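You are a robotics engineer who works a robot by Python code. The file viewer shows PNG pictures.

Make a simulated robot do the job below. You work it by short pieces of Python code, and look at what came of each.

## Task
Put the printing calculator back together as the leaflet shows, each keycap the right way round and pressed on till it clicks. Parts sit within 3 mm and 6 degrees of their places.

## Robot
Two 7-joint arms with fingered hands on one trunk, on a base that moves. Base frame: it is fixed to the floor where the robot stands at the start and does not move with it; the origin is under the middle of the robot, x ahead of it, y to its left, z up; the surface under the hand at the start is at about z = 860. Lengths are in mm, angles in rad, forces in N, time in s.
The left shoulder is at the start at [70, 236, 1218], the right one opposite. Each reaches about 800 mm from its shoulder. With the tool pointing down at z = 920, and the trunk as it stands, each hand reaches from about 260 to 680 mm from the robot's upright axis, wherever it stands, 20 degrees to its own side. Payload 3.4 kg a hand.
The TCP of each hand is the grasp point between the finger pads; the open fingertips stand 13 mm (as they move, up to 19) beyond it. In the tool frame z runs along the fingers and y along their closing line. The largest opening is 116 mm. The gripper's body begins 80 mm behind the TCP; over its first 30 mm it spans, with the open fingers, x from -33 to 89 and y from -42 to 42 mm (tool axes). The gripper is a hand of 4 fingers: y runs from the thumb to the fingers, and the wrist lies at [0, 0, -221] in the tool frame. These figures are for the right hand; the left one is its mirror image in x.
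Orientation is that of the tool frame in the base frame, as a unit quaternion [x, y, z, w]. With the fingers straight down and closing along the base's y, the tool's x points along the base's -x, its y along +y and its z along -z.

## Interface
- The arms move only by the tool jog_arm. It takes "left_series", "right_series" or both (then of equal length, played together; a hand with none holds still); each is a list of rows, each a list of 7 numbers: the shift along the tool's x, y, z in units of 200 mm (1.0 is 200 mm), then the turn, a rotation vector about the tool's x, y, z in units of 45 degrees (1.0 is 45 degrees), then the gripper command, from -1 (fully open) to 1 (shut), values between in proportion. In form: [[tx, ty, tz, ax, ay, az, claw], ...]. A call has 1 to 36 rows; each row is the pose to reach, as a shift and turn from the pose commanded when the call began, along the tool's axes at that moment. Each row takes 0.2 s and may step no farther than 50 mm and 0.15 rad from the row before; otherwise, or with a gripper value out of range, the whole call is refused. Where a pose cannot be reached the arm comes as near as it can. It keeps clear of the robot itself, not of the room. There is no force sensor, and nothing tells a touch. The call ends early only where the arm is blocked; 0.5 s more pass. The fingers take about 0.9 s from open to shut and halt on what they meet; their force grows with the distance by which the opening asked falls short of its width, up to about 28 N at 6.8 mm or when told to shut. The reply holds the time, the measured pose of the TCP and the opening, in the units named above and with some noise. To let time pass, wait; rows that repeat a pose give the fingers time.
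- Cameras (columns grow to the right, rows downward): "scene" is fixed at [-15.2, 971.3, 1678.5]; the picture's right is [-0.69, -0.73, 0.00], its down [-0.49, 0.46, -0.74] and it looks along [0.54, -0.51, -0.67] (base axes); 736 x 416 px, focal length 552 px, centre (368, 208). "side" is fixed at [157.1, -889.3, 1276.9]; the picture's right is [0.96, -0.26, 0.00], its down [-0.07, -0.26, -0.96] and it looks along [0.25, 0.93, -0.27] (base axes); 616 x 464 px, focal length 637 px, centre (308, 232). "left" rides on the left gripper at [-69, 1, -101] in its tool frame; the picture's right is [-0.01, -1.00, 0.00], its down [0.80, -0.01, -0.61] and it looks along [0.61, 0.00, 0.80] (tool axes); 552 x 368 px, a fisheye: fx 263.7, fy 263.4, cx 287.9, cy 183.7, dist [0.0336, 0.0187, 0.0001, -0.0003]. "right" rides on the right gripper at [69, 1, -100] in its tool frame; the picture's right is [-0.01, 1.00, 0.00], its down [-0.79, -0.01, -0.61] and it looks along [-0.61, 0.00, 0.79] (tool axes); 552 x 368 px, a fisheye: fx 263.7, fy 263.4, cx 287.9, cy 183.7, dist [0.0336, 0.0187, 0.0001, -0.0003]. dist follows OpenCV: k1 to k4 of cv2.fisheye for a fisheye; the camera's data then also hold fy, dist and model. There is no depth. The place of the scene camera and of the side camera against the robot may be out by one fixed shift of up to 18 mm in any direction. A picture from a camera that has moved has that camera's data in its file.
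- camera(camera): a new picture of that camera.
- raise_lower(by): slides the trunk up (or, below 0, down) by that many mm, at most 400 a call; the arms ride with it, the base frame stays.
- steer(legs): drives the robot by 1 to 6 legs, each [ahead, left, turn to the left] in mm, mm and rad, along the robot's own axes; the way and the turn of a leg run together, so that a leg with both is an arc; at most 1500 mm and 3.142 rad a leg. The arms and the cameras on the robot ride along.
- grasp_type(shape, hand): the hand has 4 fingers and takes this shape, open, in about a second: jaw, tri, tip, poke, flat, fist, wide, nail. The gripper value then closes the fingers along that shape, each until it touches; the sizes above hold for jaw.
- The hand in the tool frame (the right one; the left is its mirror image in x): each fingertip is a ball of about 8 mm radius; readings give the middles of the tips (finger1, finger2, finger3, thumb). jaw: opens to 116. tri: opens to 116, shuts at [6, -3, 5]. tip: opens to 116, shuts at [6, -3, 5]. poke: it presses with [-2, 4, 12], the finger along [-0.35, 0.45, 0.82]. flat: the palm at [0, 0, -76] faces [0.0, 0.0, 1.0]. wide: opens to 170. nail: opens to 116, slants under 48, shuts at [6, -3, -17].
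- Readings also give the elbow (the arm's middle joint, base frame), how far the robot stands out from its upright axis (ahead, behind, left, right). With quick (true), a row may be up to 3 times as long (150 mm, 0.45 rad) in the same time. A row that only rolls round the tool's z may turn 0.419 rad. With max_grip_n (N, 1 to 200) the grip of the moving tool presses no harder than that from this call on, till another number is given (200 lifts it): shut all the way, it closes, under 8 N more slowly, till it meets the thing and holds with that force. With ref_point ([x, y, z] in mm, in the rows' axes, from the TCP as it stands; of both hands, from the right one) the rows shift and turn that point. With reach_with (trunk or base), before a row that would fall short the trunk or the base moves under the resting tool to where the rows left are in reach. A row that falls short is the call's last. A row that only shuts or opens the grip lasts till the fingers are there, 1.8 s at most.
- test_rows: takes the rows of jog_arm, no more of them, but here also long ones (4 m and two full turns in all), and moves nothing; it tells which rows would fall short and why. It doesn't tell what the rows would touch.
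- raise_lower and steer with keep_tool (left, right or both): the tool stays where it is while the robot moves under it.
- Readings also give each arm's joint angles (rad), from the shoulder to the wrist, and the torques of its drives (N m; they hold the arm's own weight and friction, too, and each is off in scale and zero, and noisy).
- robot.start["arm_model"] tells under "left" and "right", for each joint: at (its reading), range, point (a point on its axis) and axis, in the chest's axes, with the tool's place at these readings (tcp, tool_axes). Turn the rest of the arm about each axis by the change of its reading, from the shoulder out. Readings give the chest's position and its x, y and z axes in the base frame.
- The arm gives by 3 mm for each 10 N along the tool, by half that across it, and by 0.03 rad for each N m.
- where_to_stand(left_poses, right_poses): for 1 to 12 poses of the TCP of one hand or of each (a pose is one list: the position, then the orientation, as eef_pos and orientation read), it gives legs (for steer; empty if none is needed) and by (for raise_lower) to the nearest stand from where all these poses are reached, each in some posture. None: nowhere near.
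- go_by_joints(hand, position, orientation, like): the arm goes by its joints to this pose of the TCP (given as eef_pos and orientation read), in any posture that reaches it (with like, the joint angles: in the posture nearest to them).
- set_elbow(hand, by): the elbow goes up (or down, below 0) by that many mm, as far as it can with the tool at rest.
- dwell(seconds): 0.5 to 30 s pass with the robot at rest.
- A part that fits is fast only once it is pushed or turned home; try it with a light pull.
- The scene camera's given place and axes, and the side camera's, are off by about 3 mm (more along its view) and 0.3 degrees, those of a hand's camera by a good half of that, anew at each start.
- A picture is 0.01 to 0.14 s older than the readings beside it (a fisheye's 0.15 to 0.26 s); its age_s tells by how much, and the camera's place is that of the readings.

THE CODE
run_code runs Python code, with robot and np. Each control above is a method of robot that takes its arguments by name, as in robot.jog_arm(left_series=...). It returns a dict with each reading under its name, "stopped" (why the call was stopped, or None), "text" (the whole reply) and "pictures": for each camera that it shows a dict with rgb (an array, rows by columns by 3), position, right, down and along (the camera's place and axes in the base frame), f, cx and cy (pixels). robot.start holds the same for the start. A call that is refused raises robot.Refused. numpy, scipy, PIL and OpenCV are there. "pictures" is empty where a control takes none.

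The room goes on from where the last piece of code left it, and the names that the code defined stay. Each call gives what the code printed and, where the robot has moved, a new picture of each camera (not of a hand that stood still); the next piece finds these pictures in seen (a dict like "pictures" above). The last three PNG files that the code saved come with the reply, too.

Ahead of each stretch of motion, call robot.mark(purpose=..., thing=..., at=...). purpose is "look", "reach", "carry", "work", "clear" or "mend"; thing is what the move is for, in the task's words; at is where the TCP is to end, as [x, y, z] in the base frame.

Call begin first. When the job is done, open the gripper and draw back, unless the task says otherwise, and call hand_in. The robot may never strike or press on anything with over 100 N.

Request:
begin()

```text
The code runs in /workdir/runs/start0.
time_s: 0.0
left_eef_pos: [356.8, 312.3, 1159.6]
left_orientation: [0.0, 1.0, -0.001, -0.001]
left_width: 115.9
left_shape: jaw
left_fingertips: [[-19.0, 66.4, 4.7], [18.9, 66.4, 4.9], [19.6, -66.0, 4.9], [-18.9, -65.3, 5.0]]
left_joint angles: [1.744, 1.344, -1.192, 2.108, -1.236, 2.011, -0.724]
left_joint torques: [6.71, -0.65, 5.15, -1.02, 0.02, 0.05, -0.05]
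left_elbow: [154.4, 496.4, 1244.0]
right_eef_pos: [473.7, -30.3, 1140.0]
right_orientation: [0.0, 1.0, -0.001, -0.001]
right_width: 116.0
right_shape: jaw
right_fingertips: [[19.1, 66.3, 5.0], [-19.2, 66.1, 5.7], [-19.9, -66.5, 5.5], [18.6, -66.1, 4.9]]
right_joint angles: [1.583, 0.241, -1.129, 1.44, 1.52, -2.012, -0.38]
right_joint torques: [15.95, 0.53, 5.0, 1.81, 0.11, 0.21, 0.11]
right_elbow: [342.4, -276.2, 1232.3]
trunk travel left (down, up): [-725.0, 215.0]
robot x, y, heading: [1.9, 2.8, 0.001]
stands out: [520.0, 263.0, 566.0, 347.0]
chest position: [2.7, 2.2, 1217.9]
chest axes: [[1.0, 0.0, -0.0026], [0.0, 1.0, -0.0012], [0.0026, 0.0012, 1.0]]
at 0 s; pictures: scene, right, left, side
```

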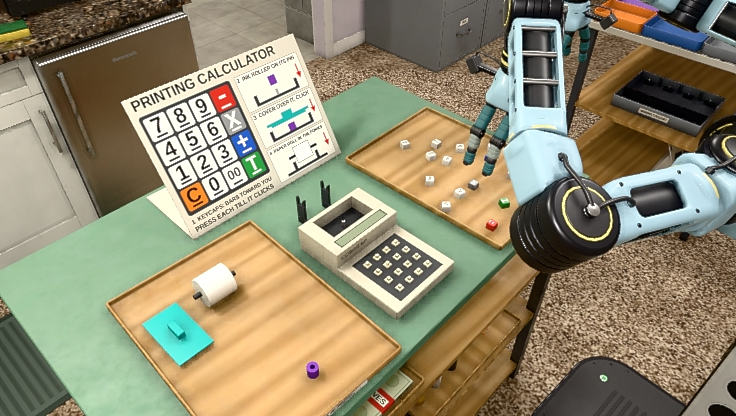

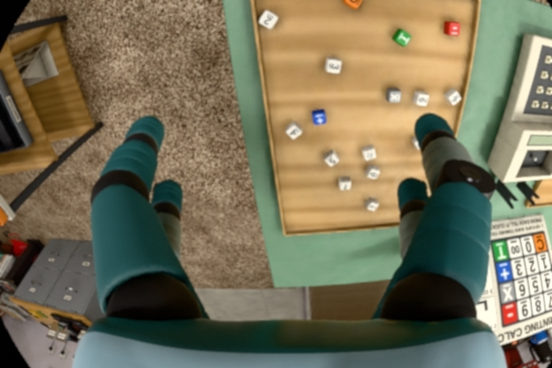

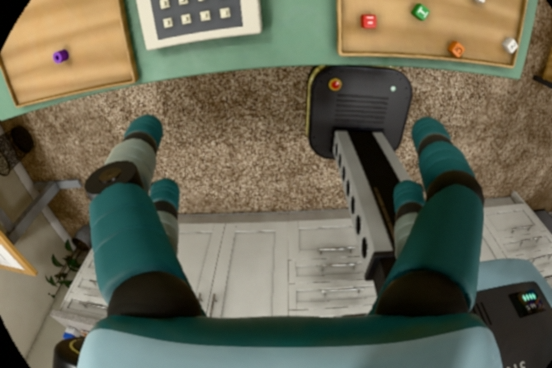

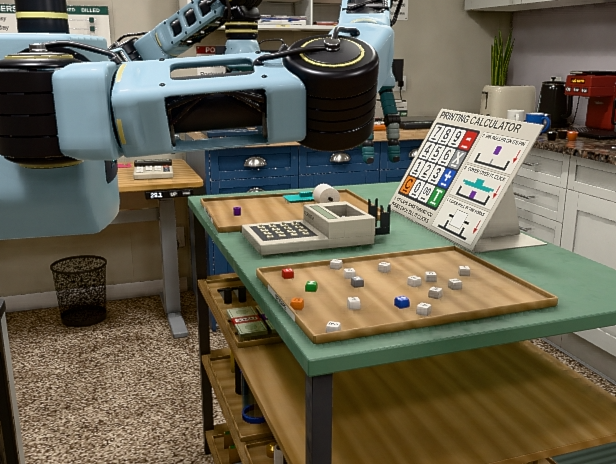

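```python
import numpy as np, cv2, os, json
from PIL import Image
S=robot.start
print(S.keys())
for k,v in S.items():
    if k not in('pictures','text'): print(k, v)
for k,p in S['pictures'].items():
    print(k,{a:(b if a!='rgb' else b.shape) for a,b in p.items()})
def crop(rgb,x0,y0,x1,y1,s,name):
    im=cv2.resize(np.ascontiguousarray(rgb[y0:y1,x0:x1]),None,fx=s,fy=s,interpolation=cv2.INTER_CUBIC)
    Image.fromarray(im).save(name)
P=S['pictures']
crop(P['scene']['rgb'],110,25,360,245,5,'a.png')
crop(P['scene']['rgb'],280,100,540,330,5,'b.png')
crop(P['right']['rgb'],240,0,552,240,4,'c.png')
print(os.getcwd())
```

```text
dict_keys(['stopped', 'text', 'time_s', 'left_eef_pos', 'left_orientation', 'left_width', 'left_shape', 'left_fingertips', 'left_joint angles', 'left_joint torques', 'left_elbow', 'right_eef_pos', 'right_orientation', 'right_width', 'right_shape', 'right_fingertips', 'right_joint angles', 'right_joint torques', 'right_elbow', 'trunk travel left (down, up)', 'robot x, y, heading', 'stands out', 'chest position', 'chest axes', 'pictures', 'arm_model'])
stopped None
time_s 0.0
left_eef_pos [356.8, 312.3, 1159.6]
left_orientation [0.0, 1.0, -0.001, -0.001]
left_width 115.9
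left_shape jaw
left_fingertips [[-19.0, 66.4, 4.7], [18.9, 66.4, 4.9], [19.6, -66.0, 4.9], [-18.9, -65.3, 5.0]]
left_joint angles [1.744, 1.344, -1.192, 2.108, -1.236, 2.011, -0.724]
left_joint torques [6.71, -0.65, 5.15, -1.02, 0.02, 0.05, -0.05]
left_elbow [154.4, 496.4, 1244.0]
right_eef_pos [473.7, -30.3, 1140.0]
right_orientation [0.0, 1.0, -0.001, -0.001]
right_width 116.0
right_shape jaw
right_fingertips [[19.1, 66.3, 5.0], [-19.2, 66.1, 5.7], [-19.9, -66.5, 5.5], [18.6, -66.1, 4.9]]
right_joint angles [1.583, 0.241, -1.129, 1.44, 1.52, -2.012, -0.38]
right_joint torques [15.95, 0.53, 5.0, 1.81, 0.11, 0.21, 0.11]
right_elbow [342.4, -276.2, 1232.3]
trunk travel left (down, up) [-725.0, 215.0]
robot x, y, heading [1.9, 2.8, 0.001]
stands out [520.0, 263.0, 566.0, 347.0]
chest position [2.7, 2.2, 1217.9]
chest axes [[1.0, 0.0, -0.0026], [0.0, 1.0, -0.0012], [0.0026, 0.0012, 1.0]]
arm_model {'left': {'at': [1.74323, 1.34478, -1.19223, 2.10749, -1.23569, 2.01062, -0.72501], 'range': [[-1.15192, 2.96706], [-0.40143, 2.56563], [-2.56563, 2.56563], [0.03491, 2.51327], [-2.86234, 2.86234], [-2.00713, 2.00713], [-3.00197, 3.00197]], 'point': [[66.8, 167.7, 0.5], [66.8, 234.6, 0.5], [84.9, 314.6, 3.8], [150.9, 495.2, 26.5], [226.6, 450.3, 76.6], [350.0, 310.4, 164.9], [350.2, 310.5, 109.9]], 'axis': [[0.0, -1.0, -0.0012], [-0.1742, -0.0012, 0.9847], [-0.2207, -0.9745, -0.0402], [0.5165, -0.0818, -0.8524], [-0.5981, 0.6778, -0.4275], [0.7485, 0.6631, 0.0041], [-0.0043, -0.0013, 1.0]], 'slides': [False, False, False, False, False, False, False], 'tcp': [351.0, 310.7, -56.5], 'tool_axes': [[-1.0, 0.0, -0.0043], [0.0, 1.0, 0.0013], [0.0043, 0.0013, -1.0]]}, 'right': {'at': [1.58249, 0.24086, -1.1294, 1.4399, 1.51966, -2.01184, -0.38118], 'range': [[-1.15192, 2.96706], [-0.40143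, 2.56563], [-2.56563, 2.56563], [0.03491, 2.51327], [-2.86234, 2.86234], [-2.00713, 2.00713], [-3.00197, 3.00197]], 'point': [[66.8, -170.6, 0.1], [66.8, -237.5, 0.0], [146.5, -257.1, 1.1], [338.4, -277.6, 16.1], [397.7, -206.2, 56.6], [466.8, -33.1, 145.2], [467.0, -33.0, 90.2]], 'axis': [[0.0, -1.0, -0.0012], [0.0143, 0.0012, -0.9999], [0.971, -0.2386, 0.0137], [-0.1149, -0.4159, 0.9021], [0.3345, 0.8389, 0.4293], [0.9283, -0.3719, 0.0034], [0.0042, 0.0013, -1.0]], 'slides': [False, False, False, False, False, False, False], 'tcp': [467.7, -32.8, -76.3], 'tool_axes': [[-1.0, -0.0001, -0.0042], [-0.0001, 1.0, 0.0013], [0.0042, 0.0013, -1.0]]}}
scene {'position': array([ -15.2,  971.3, 1678.5]), 'right': array([-0.6855, -0.7281,  0.    ]), 'down': array([-0.4871,  0.4586, -0.7433]), 'along': array([ 0.5412, -0.5095, -0.669 ]), 'f': 551.8, 'cx': 368.0, 'cy': 208.0, 'age_s': 0.042, 'rgb': (416, 736, 3)}
right {'position': array([ 405.3,  -30.8, 1240.3]), 'right': array([ 0.0101,  1.    , -0.0019]), 'down': array([ 0.7951, -0.0067,  0.6065]), 'along': array([ 0.6063, -0.0076, -0.7952]), 'f': 263.7, 'cx': 287.9, 'cy': 183.7, 'fy': 263.4, 'dist': array([ 0.0336,  0.0187,  0.0001, -0.0003]), 'model': 'fisheye', 'age_s': 0.18, 'rgb': (368, 552, 3)}
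left {'position': array([ 425.7,  315.1, 1260.5]), 'right': array([ 9.e-03, -1.e+00, -2.e-04]), 'down': array([-0.7949, -0.0072,  0.6068]), 'along': array([-0.6068, -0.0053, -0.7949]), 'f': 263.7, 'cx': 287.9, 'cy': 183.7, 'fy': 263.4, 'dist': array([ 0.0336,  0.0187,  0.0001, -0.0003]), 'model': 'fisheye', 'age_s': 0.234, 'rgb': (368, 552, 3)}
side {'position': array([ 157.1, -889.3, 1276.9]), 'right': array([ 0.9646, -0.2638,  0.    ]), 'down': array([-0.0716, -0.2617, -0.9625]), 'along': array([ 0.2539,  0.9284, -0.2713]), 'f': 637.4, 'cx': 308.0, 'cy': 232.0, 'age_s': 0.04, 'rgb': (464, 616, 3)}
/workdir/runs/start0
at 0 s; pictures: a.png, b.png, c.png
```

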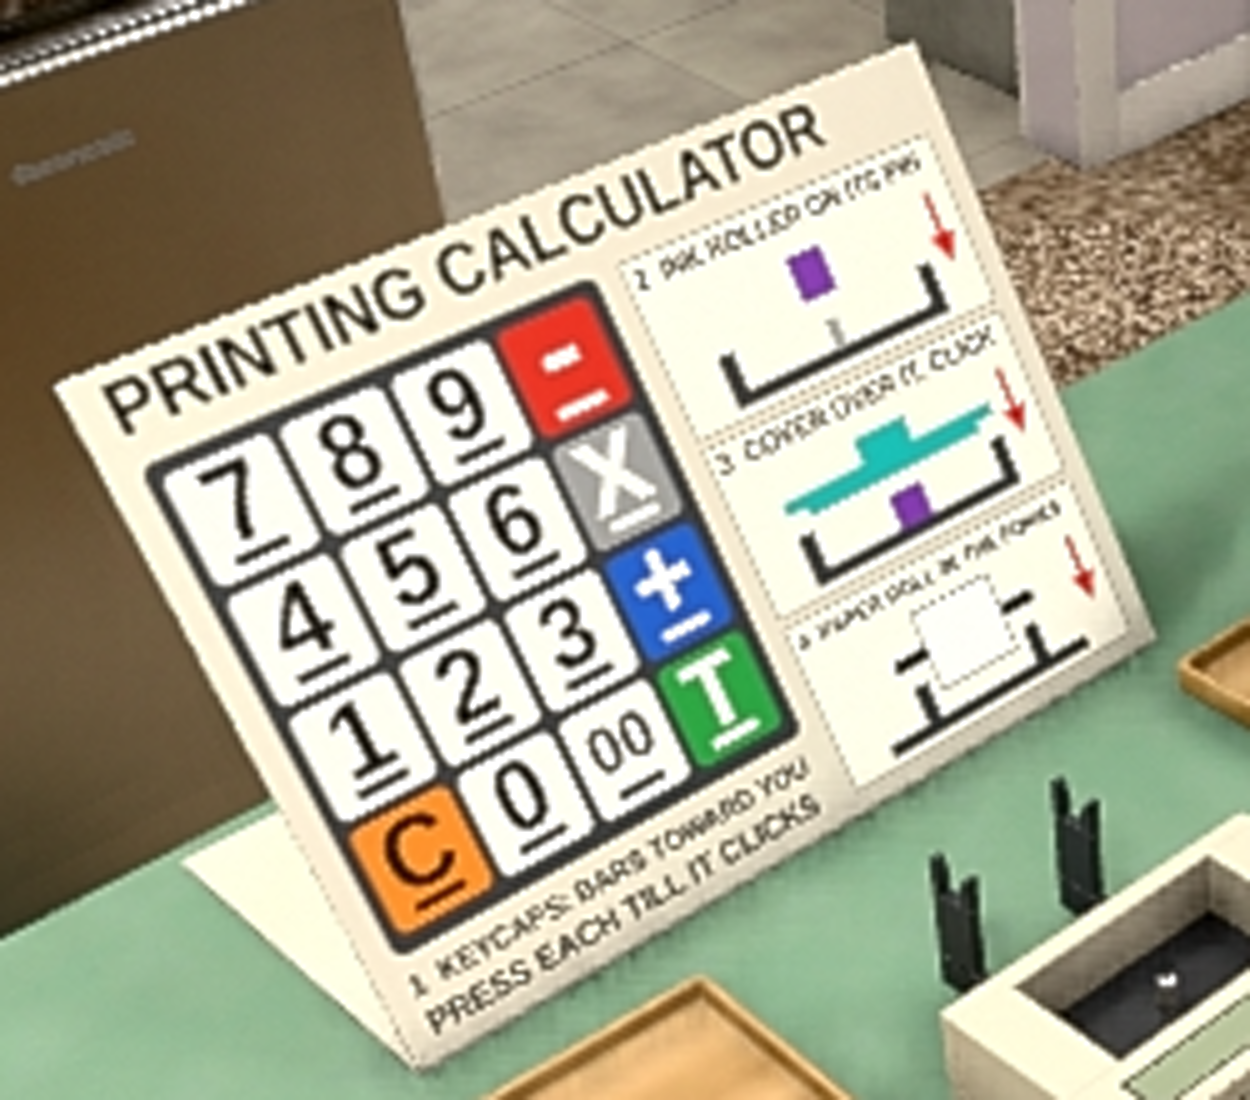

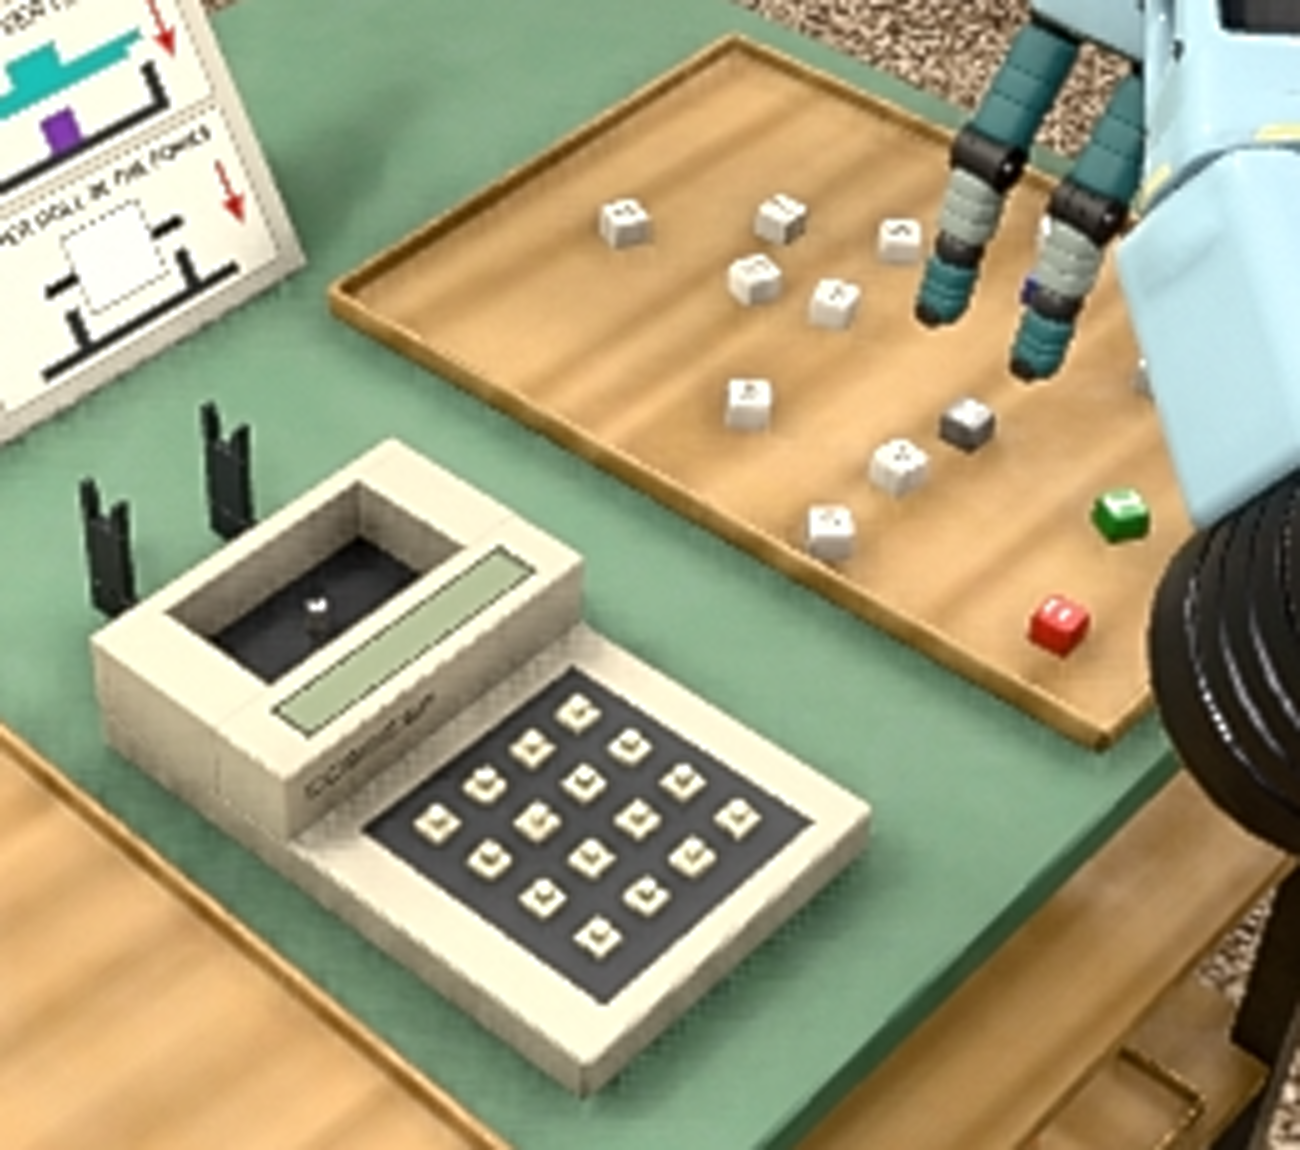

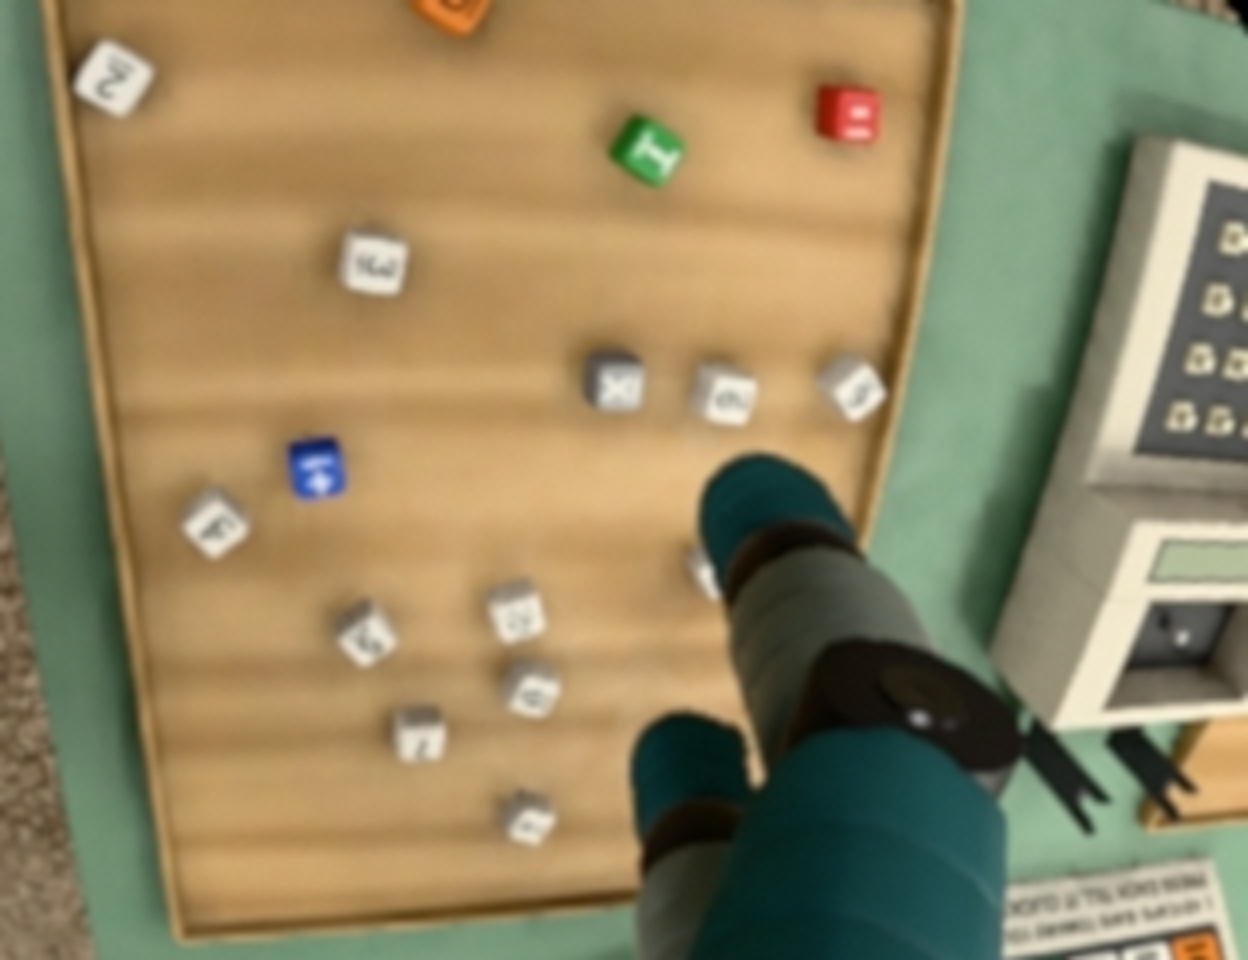

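```python
import time
from scipy.spatial.transform import Rotation as Rot
from scipy.optimize import least_squares
def camR(p): return np.array([p['right'],p['down'],p['along']],float)
def proj(p,X):
    X=np.atleast_2d(np.array(X,float)); R=camR(p)
    c=(X-np.array(p['position']))@R.T
    if p.get('model')=='fisheye':
        r=np.hypot(c[:,0],c[:,1]); th=np.arctan2(r,c[:,2]); k=p['dist']
        td=th*(1+k[0]*th**2+k[1]*th**4+k[2]*th**6+k[3]*th**8)
        s=td/np.maximum(r,1e-9)
        return np.c_[p['f']*c[:,0]*s+p['cx'],p['fy']*c[:,1]*s+p['cy']]
    return np.c_[p['f']*c[:,0]/c[:,2]+p['cx'],p['f']*c[:,1]/c[:,2]+p['cy']]
def ray(p,uv):
    uv=np.atleast_2d(np.array(uv,float))
    if p.get('model')=='fisheye':
        x=(uv[:,0]-p['cx'])/p['f']; y=(uv[:,1]-p['cy'])/p['fy']; td=np.hypot(x,y); th=td.copy(); k=p['dist']
        for i in range(20):
            f=th*(1+k[0]*th**2+k[1]*th**4+k[2]*th**6+k[3]*th**8)-td
            d=1+3*k[0]*th**2+5*k[1]*th**4+7*k[2]*th**6+9*k[3]*th**8
            th=th-f/d
        s=np.sin(th)/np.maximum(td,1e-9); c=np.c_[x*s,y*s,np.cos(th)]
    else:
        c=np.c_[(uv[:,0]-p['cx'])/p['f'],(uv[:,1]-p['cy'])/p['f'],np.ones(len(uv))]
        c/=np.linalg.norm(c,axis=1)[:,None]
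    return c@camR(p)
def onz(p,uv,z):
    d=ray(p,uv); o=np.array(p['position'],float)
    return o+d*((z-o[2])/d[:,2])[:,None]
def tri(obs):
    A=np.zeros((3,3));b=np.zeros(3)
    for p,uv in obs:
        d=ray(p,uv)[0];M=np.eye(3)-np.outer(d,d);A+=M;b+=M@np.array(p['position'])
    X=np.linalg.solve(A,b)
    return X,[ (proj(p,X)[0]-np.array(uv)).round(1) for p,uv in obs]
def ortho(p,x0,x1,y0,y1,z,s,rgb=None):
    # picture up = +x, picture right = -y
    xs=np.arange(x1,x0,-1/s); ys=np.arange(y1,y0,-1/s)
    Y,X=np.meshgrid(ys,xs)
    uv=proj(p,np.c_[X.ravel(),Y.ravel(),np.full(X.size,z)]).astype(np.float32)
    im=p['rgb'] if rgb is None else rgb
    return cv2.remap(np.ascontiguousarray(im),uv[:,0].reshape(X.shape),uv[:,1].reshape(X.shape),cv2.INTER_CUBIC)
def grid(im,x0,x1,y0,y1,s,step=50):
    im=np.clip(im,0,255).astype(np.uint8).copy()
    for x in np.arange(np.ceil(x0/step)*step,x1,step):
        r=int(round((x1-x)*s)); cv2.line(im,(0,r),(12,r),(255,0,0),1); cv2.putText(im,str(int(x)),(14,r+4),0,0.45,(255,0,0),1)
        for y in np.arange(np.ceil(y0/step)*step,y1,step):
            cv2.drawMarker(im,(int(round((y1-y)*s)),r),(255,0,0),cv2.MARKER_CROSS,6,1)
    for y in np.arange(np.ceil(y0/step)*step,y1,step):
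        c=int(round((y1-y)*s)); cv2.putText(im,str(int(y)),(c-12,14),0,0.45,(255,0,0),1)
    return im
def save(im,n): Image.fromarray(np.clip(im,0,255).astype(np.uint8)).save(n)
def snap(cam,n=1):
    ps=[]
    for i in range(n):
        r=robot.camera(camera=cam); ps.append(r['pictures'][cam])
    p=dict(ps[-1]); p['rgb']=np.mean([q['rgb'].astype(np.float32) for q in ps],0)
    for k in('position','right','down','along'): p[k]=np.mean([q[k] for q in ps],0)
    return p
t=time.time()
r=robot.camera(camera='scene'); print(r.keys(), r['text'], time.time()-t)
P0={c:snap(c,6) for c in('scene','side','right','left')}
print(time.time()-t)
def crop(rgb,x0,y0,x1,y1,s,name,ticks=True,step=10):
    im=cv2.resize(np.ascontiguousarray(rgb[y0:y1,x0:x1]),None,fx=s,fy=s,interpolation=cv2.INTER_CUBIC)
    im=np.clip(im,0,255).astype(np.uint8)
    if ticks:
        for x in range((x0//step+1)*step,x1,step):
            c=int((x-x0+.5)*s); cv2.line(im,(c,0),(c,6),(255,0,0),1)
            if x%(2*step)==0: cv2.putText(im,str(x),(c-12,18),0,0.4,(255,0,0),1)
        for y in range((y0//step+1)*step,y1,step):
            c=int((y-y0+.5)*s); cv2.line(im,(0,c),(6,c),(255,0,0),1)
            if y%(2*step)==0: cv2.putText(im,str(y),(8,c+4),0,0.4,(255,0,0),1)
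    if name: Image.fromarray(im).save(name)
    return im
crop(P0['side']['rgb'],190,170,420,290,6,'a.png')
crop(P0['side']['rgb'],250,240,570,350,4,'b.png')
crop(P0['scene']['rgb'],100,215,340,416,5,'c.png')
```

```text
dict_keys(['stopped', 'text', 'taken', 'pictures']) taken 0.9231469631195068
13.765997886657715
at 0 s; pictures: a.png, b.png, c.png
```

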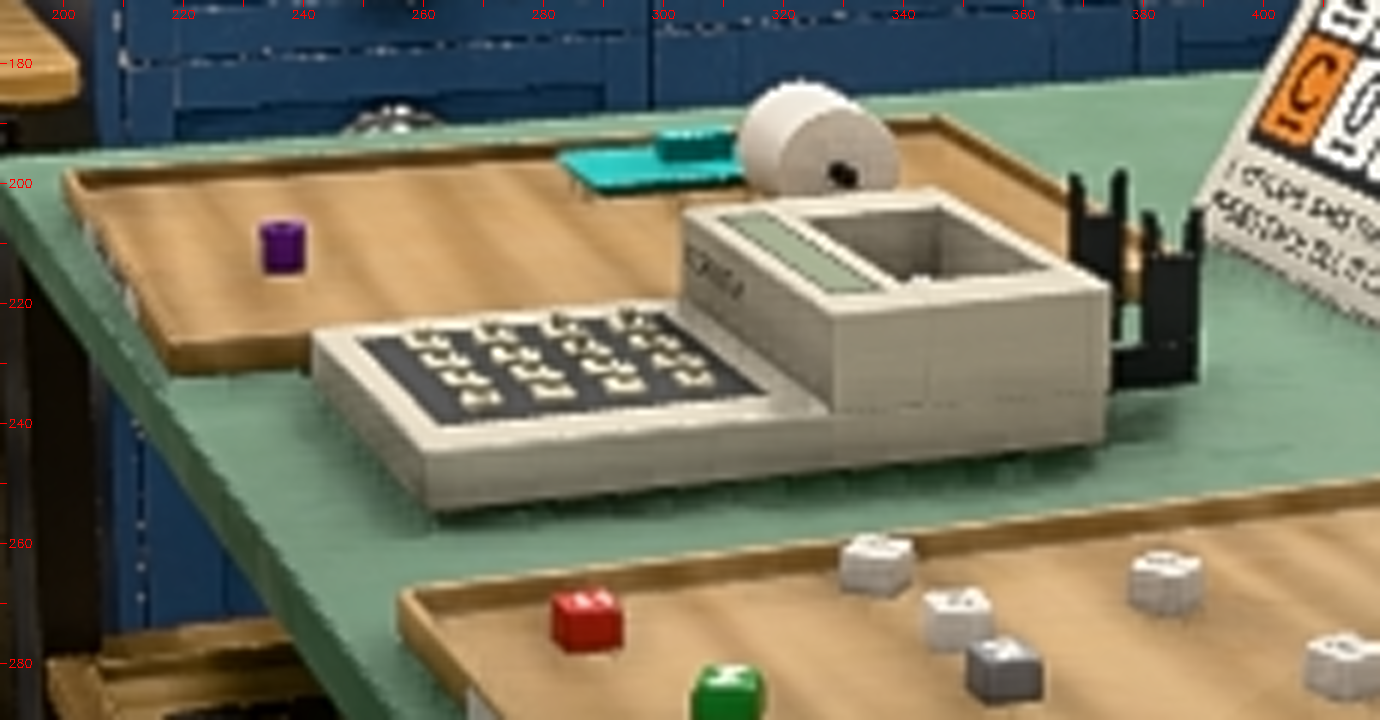

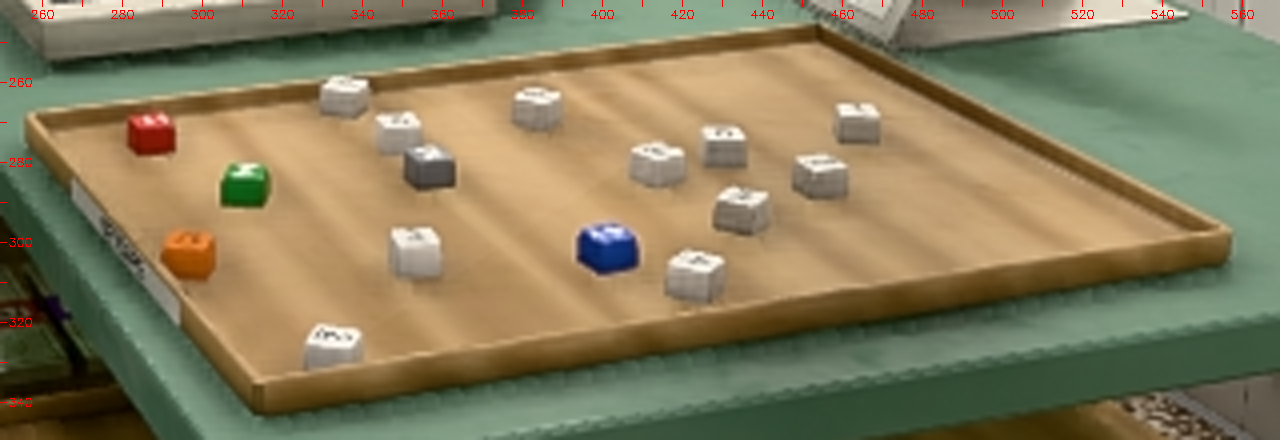

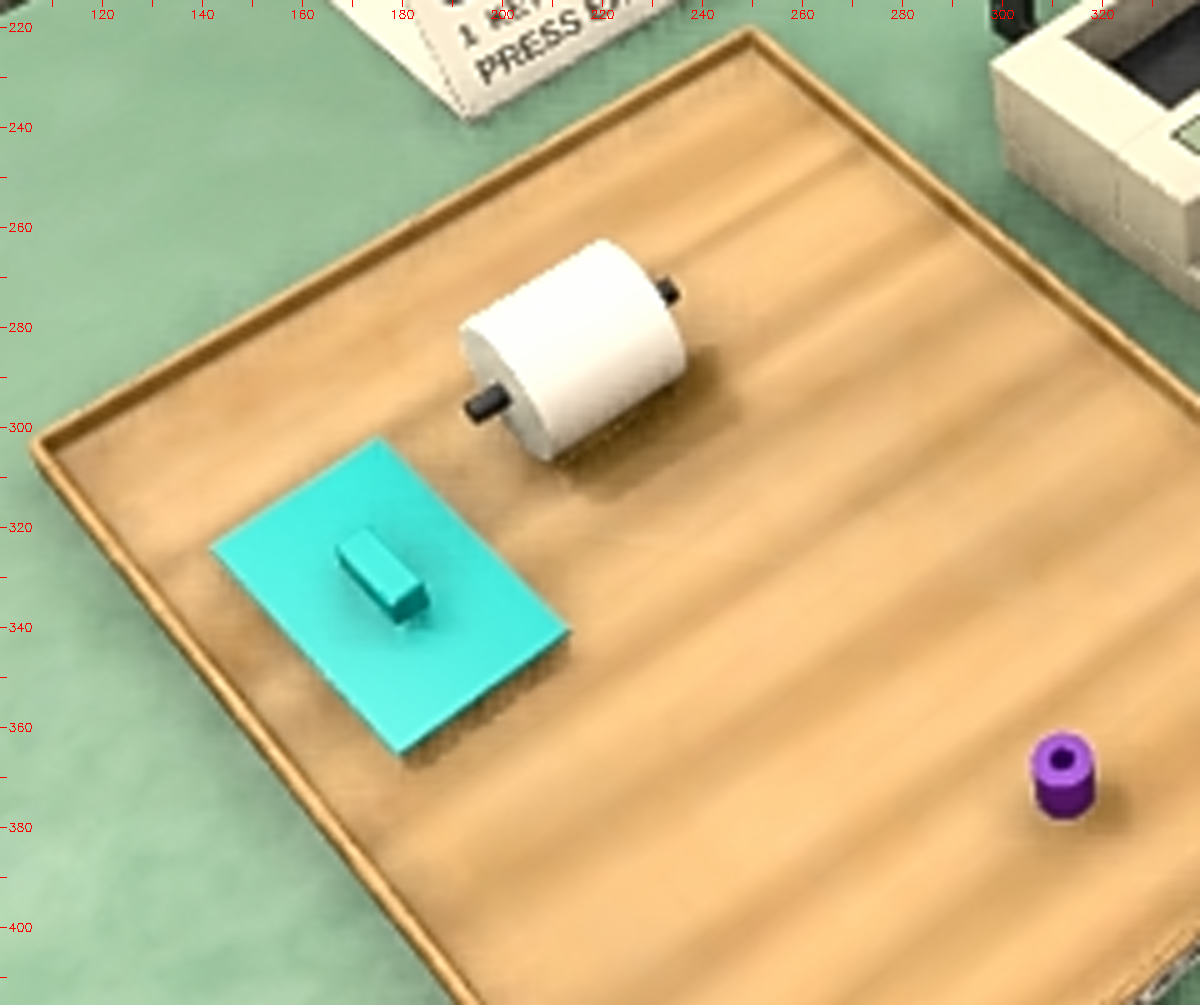

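```python
sc,sd,rc,lc=[P0[c] for c in('scene','side','right','left')]
def px(x0,y0,s,u,v): return (x0+(u+.5)/s-.5,y0+(v+.5)/s-.5)
B=lambda u,v:px(280,100,5,u,v)   # scene crop
A=lambda u,v:px(190,170,6,u,v)   # side crop
C=lambda u,v:px(240,0,4,u,v)
pts={'front right top':[(sc,B(870,806)),(sd,A(425,447))],
'front left top':[(sc,B(584,1064)),(sd,A(312,332))],
'front right bot':[(sc,B(868,836)),(sd,A(428,512))],
'hous FR top':[(sc,B(584,558)),(sd,A(835,314))],
'hous FL top':[(sc,B(287,779)),(sd,A(684,209))],
'hous BR top':[(sc,B(391,438)),(sd,A(1108,283))],
'hous BL top':[(sc,B(92,640)),(sd,A(935,187))],
'pad FR':[(sc,B(813,822)),(sd,A(438,425))],
'pad FL':[(sc,B(605,1003)),(sd,A(355,337))],
'pad BR':[(sc,B(573,667)),(sd,A(768,394))],
'pad BL':[(sc,B(362,829)),(sd,A(664,311))],
'well BL':[(sc,B(165,612)),(sd,A(940,207))],
'well BR':[(sc,B(360,481)),(sd,A(1052,268))],
'red':[(sc,B(1058,612)),(sd,A(588,597))],
'green':[(sc,B(1121,504)),(sd,A(729,674))],
'roller top':[(sc,px(100,215,5,1063,759)),(sd,A(283,229))],
}
for k,o in pts.items():
    X,e=tri(o);print(k,X.round(1),e)
print(tri([(rc,C(853,117)),(lc,(369,19))]))
print(tri([(rc,C(853,117)),(sc,B(1058,612))]))
print(tri([(rc,C(853,117)),(sd,A(588,597))]))
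box=(250,800,-280,760)
save(grid(ortho(sc,*box,865,1.3),*box,1.3),'a.png')
box=(300,780,-260,200)
save(grid(ortho(rc,*box,875,2.5),*box,2.5),'b.png')
crop(lc['rgb'],0,0,552,120,3,'c.png')
```

```text
front right top [396.1 358.1 894. ] [array([0.1, 0.1]), array([ 0.1, -0. ])]
front left top [385.3 525.  892.9] [array([0.3, 0.4]), array([ 0.3, -0.2])]
front right bot [396.7 354.1 872.1] [array([0.4, 0.5]), array([ 0.5, -0.3])]
hous FR top [545.6 365.  928.9] [array([-0.1, -0.2]), array([-0.2,  0.2])]
hous FL top [534.8 532.6 929.8] [array([-0.1, -0.2]), array([-0.1,  0.1])]
hous BR top [652.1 372.8 931.3] [array([-0. , -0.1]), array([-0. ,  0.1])]
hous BL top [641.9 540.2 930.7] [array([-0. , -0.1]), array([-0. ,  0.1])]
pad FR [405.3 380.9 894.7] [array([0.1, 0.1]), array([ 0.1, -0. ])]
pad FL [397.8 501.9 895.9] [array([0.2, 0.3]), array([ 0.2, -0.1])]
pad BR [527.7 387.5 894.7] [array([-0. , -0.1]), array([-0. ,  0.1])]
pad BL [520.5 508.8 895.4] [array([-0. , -0.1]), array([-0.,  0.])]
well BL [634.2 509.5 930.3] [array([0.1, 0.2]), array([ 0.2, -0.1])]
well BR [640.7 400.7 930.9] [array([-0. , -0.1]), array([-0. ,  0.1])]
red [418.  210.4 886.2] [array([-0.1, -0.1]), array([-0.1,  0.1])]
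green [442.1 134.  885.2] [array([-0.2, -0.2]), array([-0.3,  0.2])]
roller top [402.8 700.4 892. ] [array([0.5, 0.7]), array([ 0.5, -0.3])]
(array([414.42850735, 202.8089408 , 872.81291942]), [array([-0.7,  2.7]), array([-0.4,  2.8])])
(array([415.80898816, 202.27560592, 878.13336839]), [array([0.8, 4.1]), array([2.5, 1.4])])
(array([411.49301793, 188.75702447, 894.4157615 ]), [array([-0.6,  1. ]), array([-0.8, -0.1])])
at 0 s; pictures: a.png, b.png, c.png
```

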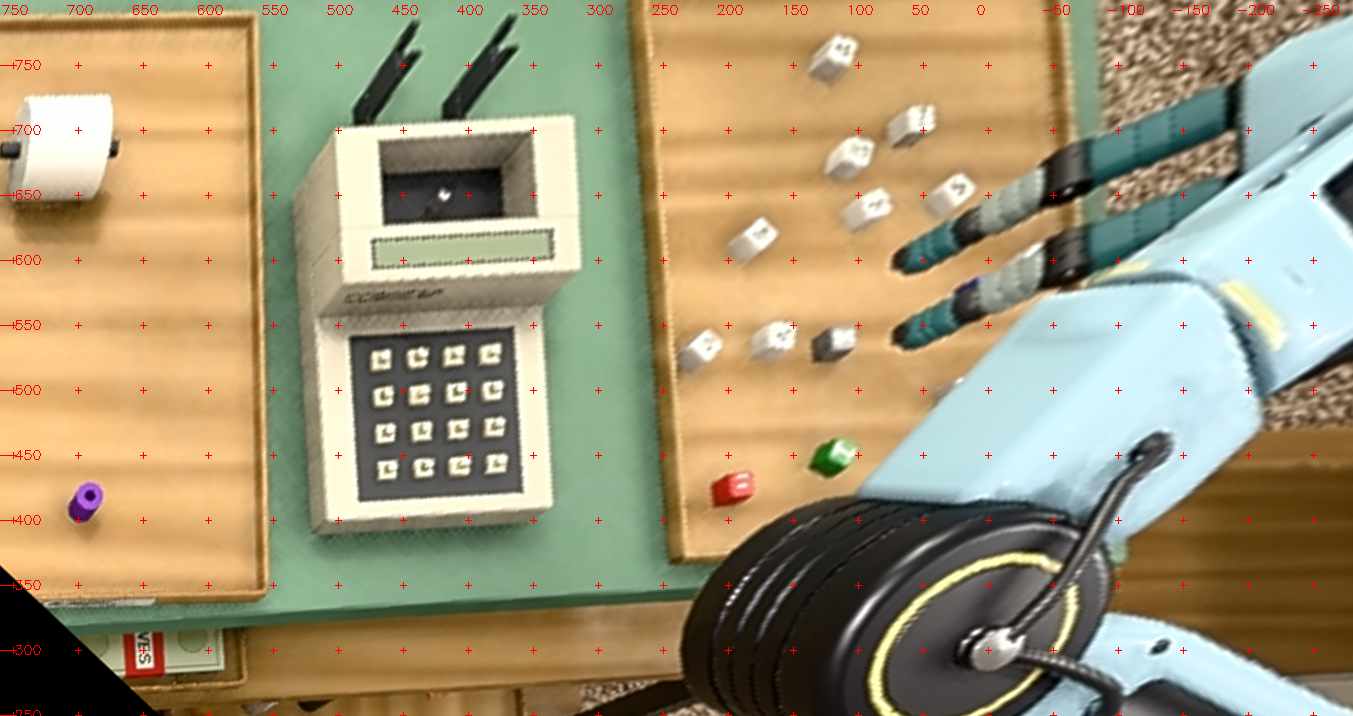

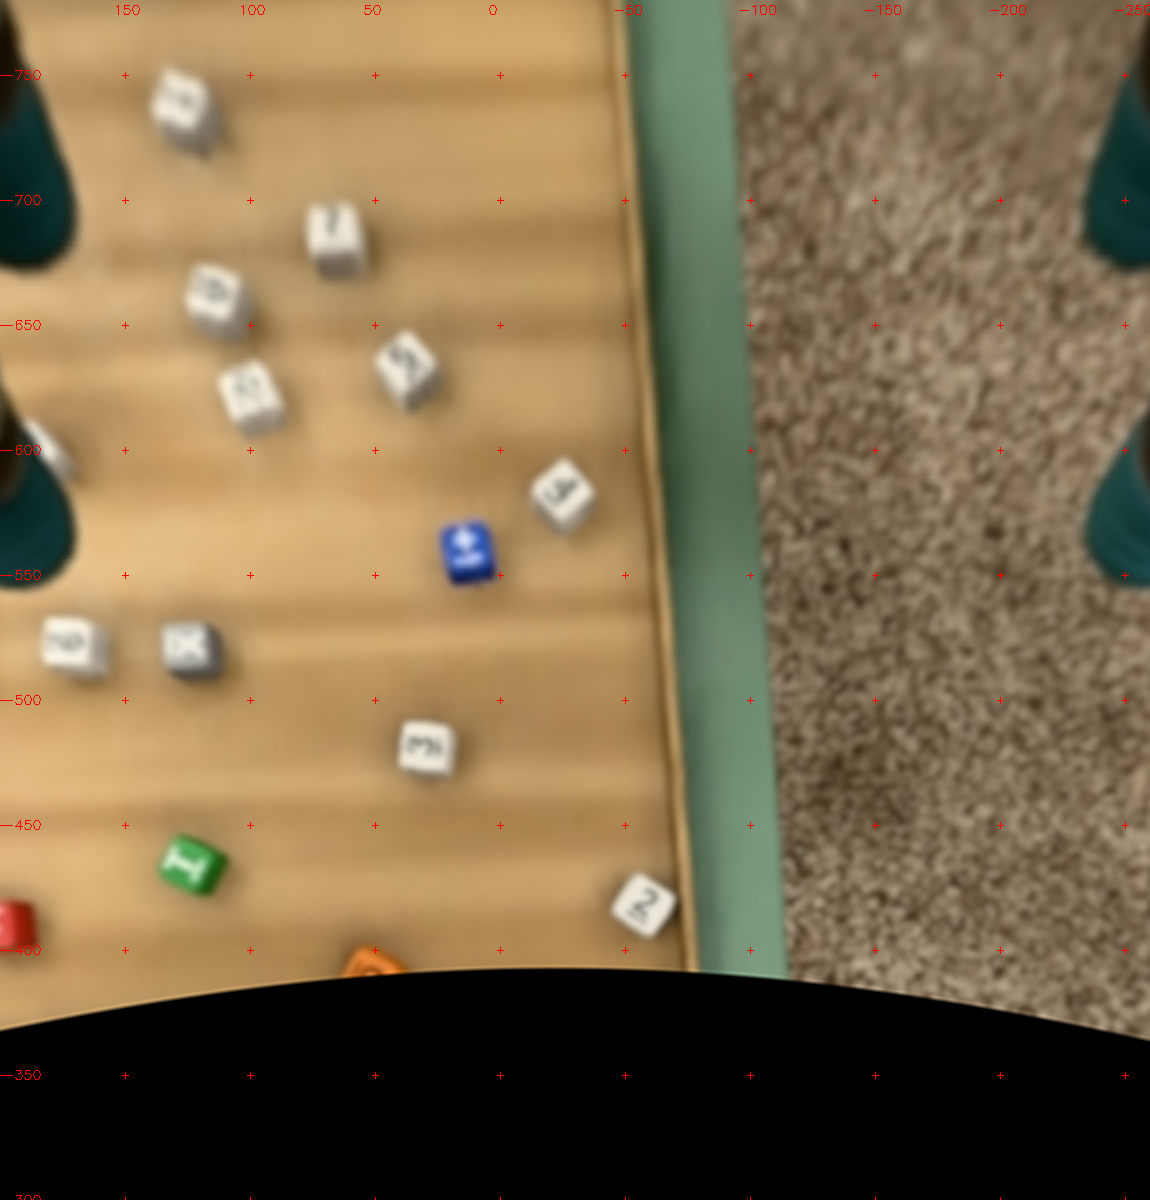

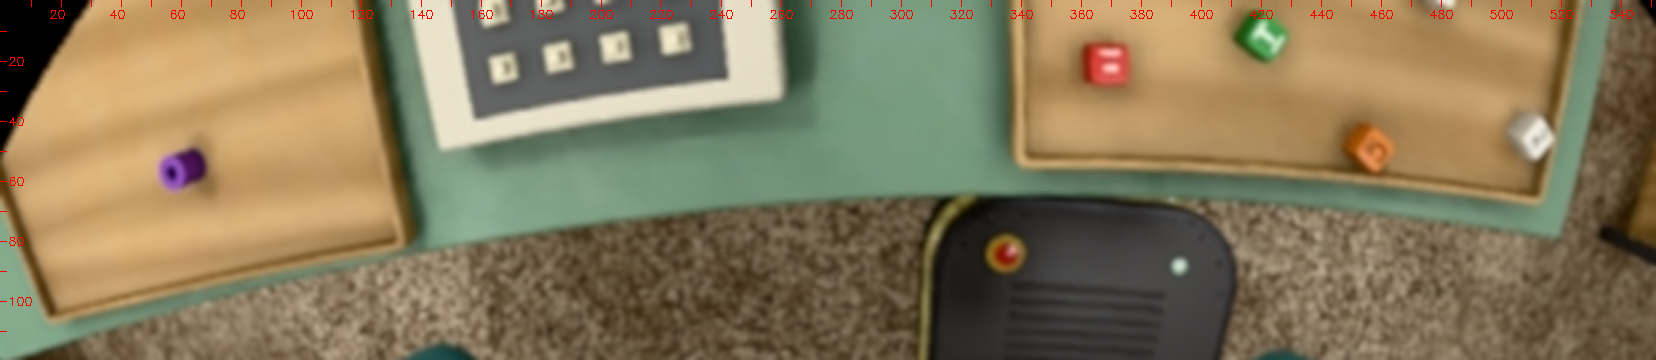

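```python
print('led',tri([(sc,(603.5,378)),(lc,px(0,0,3,1179,266))]))
crop(sc['rgb'],440,240,736,416,4,'a.png')
im1=crop(sc['rgb'],455,100,520,185,9,None)
im2=crop(sd['rgb'],350,95,415,180,9,None)
save(np.hstack([im1,im2]),'b.png')
im1=crop(sc['rgb'],350,228,450,305,12,'c.png')
print('leaflet BL',tri([(sc,px(100,215,5,470,122)),(sd,A(1195,222))]))
print('leaflet TL',tri([(sc,px(110,25,5,53,385)),(sd,(441,110))]))
print('leaflet TR',tri([(sc,px(110,25,5,914,42)),(sd,(543,124))]))
print('leaflet BR',tri([(sc,px(110,25,5,1157,636)),(sd,(473,251))]))
for uv in [(330,416),(420,337),(510,258)]: print(onz(sc,uv,870))
```

```text
led (array([ 142.30001098, -115.83701575,  240.34525259]), [array([0.1, 0.1]), array([ 0.1, -0.1])])
leaflet BL (array([814.84482856, 683.228305  , 871.82670911]), [array([-0.2, -0.3]), array([-0.1,  0.2])])
leaflet TL (array([ 961.1540257 ,  690.8283929 , 1130.61947029]), [array([0.5, 1.7]), array([ 0.7, -1.1])])
leaflet TR (array([ 980.80139153,  271.08431022, 1132.78801561]), [array([-0.1, -0.3]), array([-0.1,  0.3])])
leaflet BR (array([834.77565005, 262.70924781, 871.17195843]), [array([-0.1, -0.1]), array([-0.1,  0.1])])
[[329.59818081 727.27223856 870.        ]]
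[[332.77681276 519.54565989 870.        ]]
[[336.87418788 251.77835409 870.        ]]
at 0 s; pictures: a.png, b.png, c.png
```

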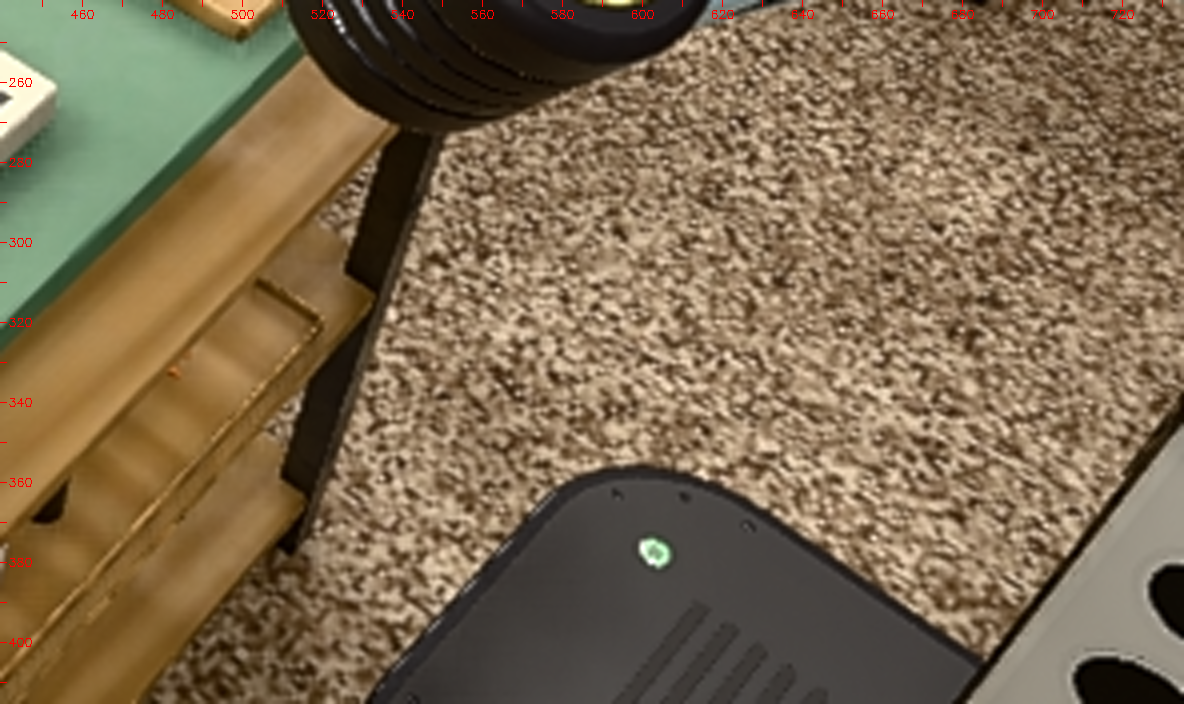

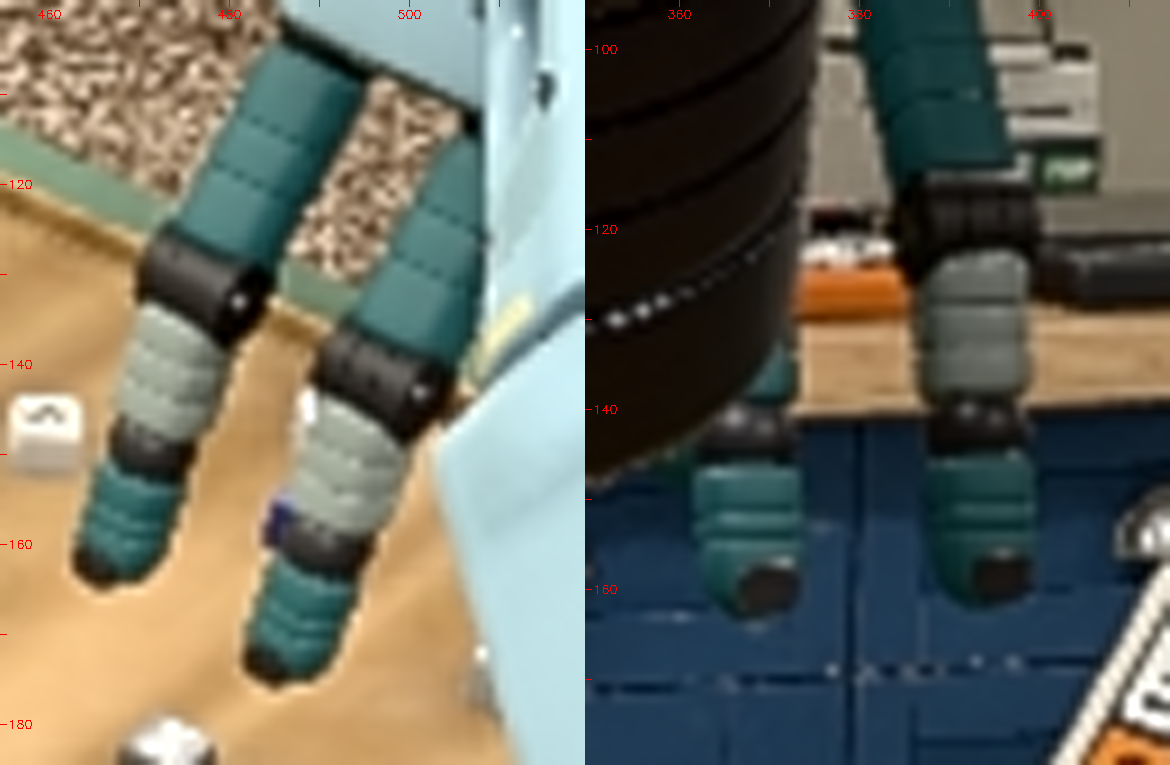

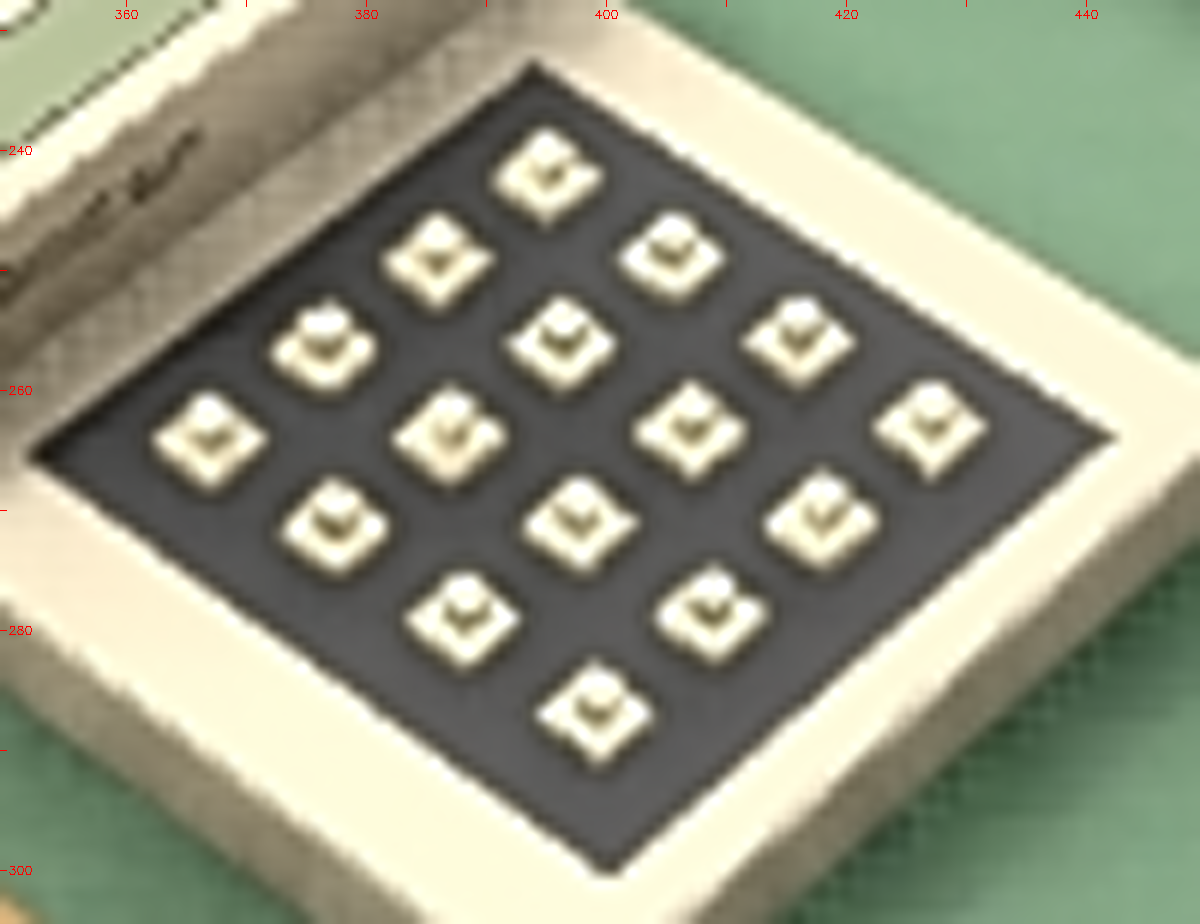

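```python
for uv in [(577,362),(531,414),(620,358),(685,404)]: print(onz(sc,uv,240).round())
for uv in [(512,377)]: print('leg foot',onz(sc,uv,0).round())
print('shelf edge',[onz(sc,uv,z).round() for uv,z in [((515,366),100),((533,313),360),((540,270),620)]])
AM=S['arm_model']
def fk(side,q):
    m=AM[side]; R=np.eye(3); t=np.zeros(3); pts=[]
    for i in range(7):
        a=np.array(m['axis'][i]);a=a/np.linalg.norm(a); p=np.array(m['point'][i])
        pts.append(R@p+t)
        Ri=Rot.from_rotvec(a*(q[i]-m['at'][i])).as_matrix()
        t=t+R@(p-Ri@p); R=R@Ri
    return R@np.array(m['tcp'])+t, R@np.array(m['tool_axes']).T, pts
def Rdown(yaw): return Rot.from_euler('z',yaw,degrees=True).as_matrix()@np.diag([-1.,1,-1])
def quat(R): return Rot.from_matrix(R).as_quat().tolist()
for s in('left','right'):
    p,R,pts=fk(s,AM[s]['at']); print(s,np.linalg.norm(pts[3]-pts[1]),np.linalg.norm(pts[5]-pts[3]))
    for q4 in (0.035,0.3,0.6,1.0,2.5):
        q=list(AM[s]['at']); q[3]=q4; p,R,pts=fk(s,q); print(q4,np.linalg.norm(pts[5]-pts[1]))
poses=[[738,125,872]+quat(Rdown(0)),[415,-58,872]+quat(Rdown(0)),[420,490,900]+quat(Rdown(0)),[510,490,900]+quat(Rdown(0))]
for kw in ({'left_poses':poses},{'right_poses':poses}):
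    r=robot.where_to_stand(**kw); print(r['text'])
```

```text
[[ 224. -107.  240.]]
[[223. 130. 240.]]
[[ 143. -213.  240.]]
[[ -55. -208.  240.]]
leg foot [[384. -75.   0.]]
shelf edge [array([[377., -53., 100.]]), array([[381., -70., 360.]]), array([[369.,   8., 620.]])]
left 275.0657557748692 304.87113671189013
0.035 578.0031057632045
0.3 579.1935051745983
0.6 568.3264270132439
1.0 534.1243827333042
2.5 238.08397779823486
right 275.0159631730493 304.85015991467026
0.035 577.9263363987243
0.3 579.1266979019142
0.6 568.27236722441
1.0 534.0892682048217
2.5 238.12760321703246
legs: [[75.0, 0.0, 0.0], [0.0, 0.0, -0.524]]
by: -100.0
legs: [[75.0, 75.0, 0.0], [0.0, 0.0, 1.571]]
by: 0.0
at 0 s; pictures: scene, side
```

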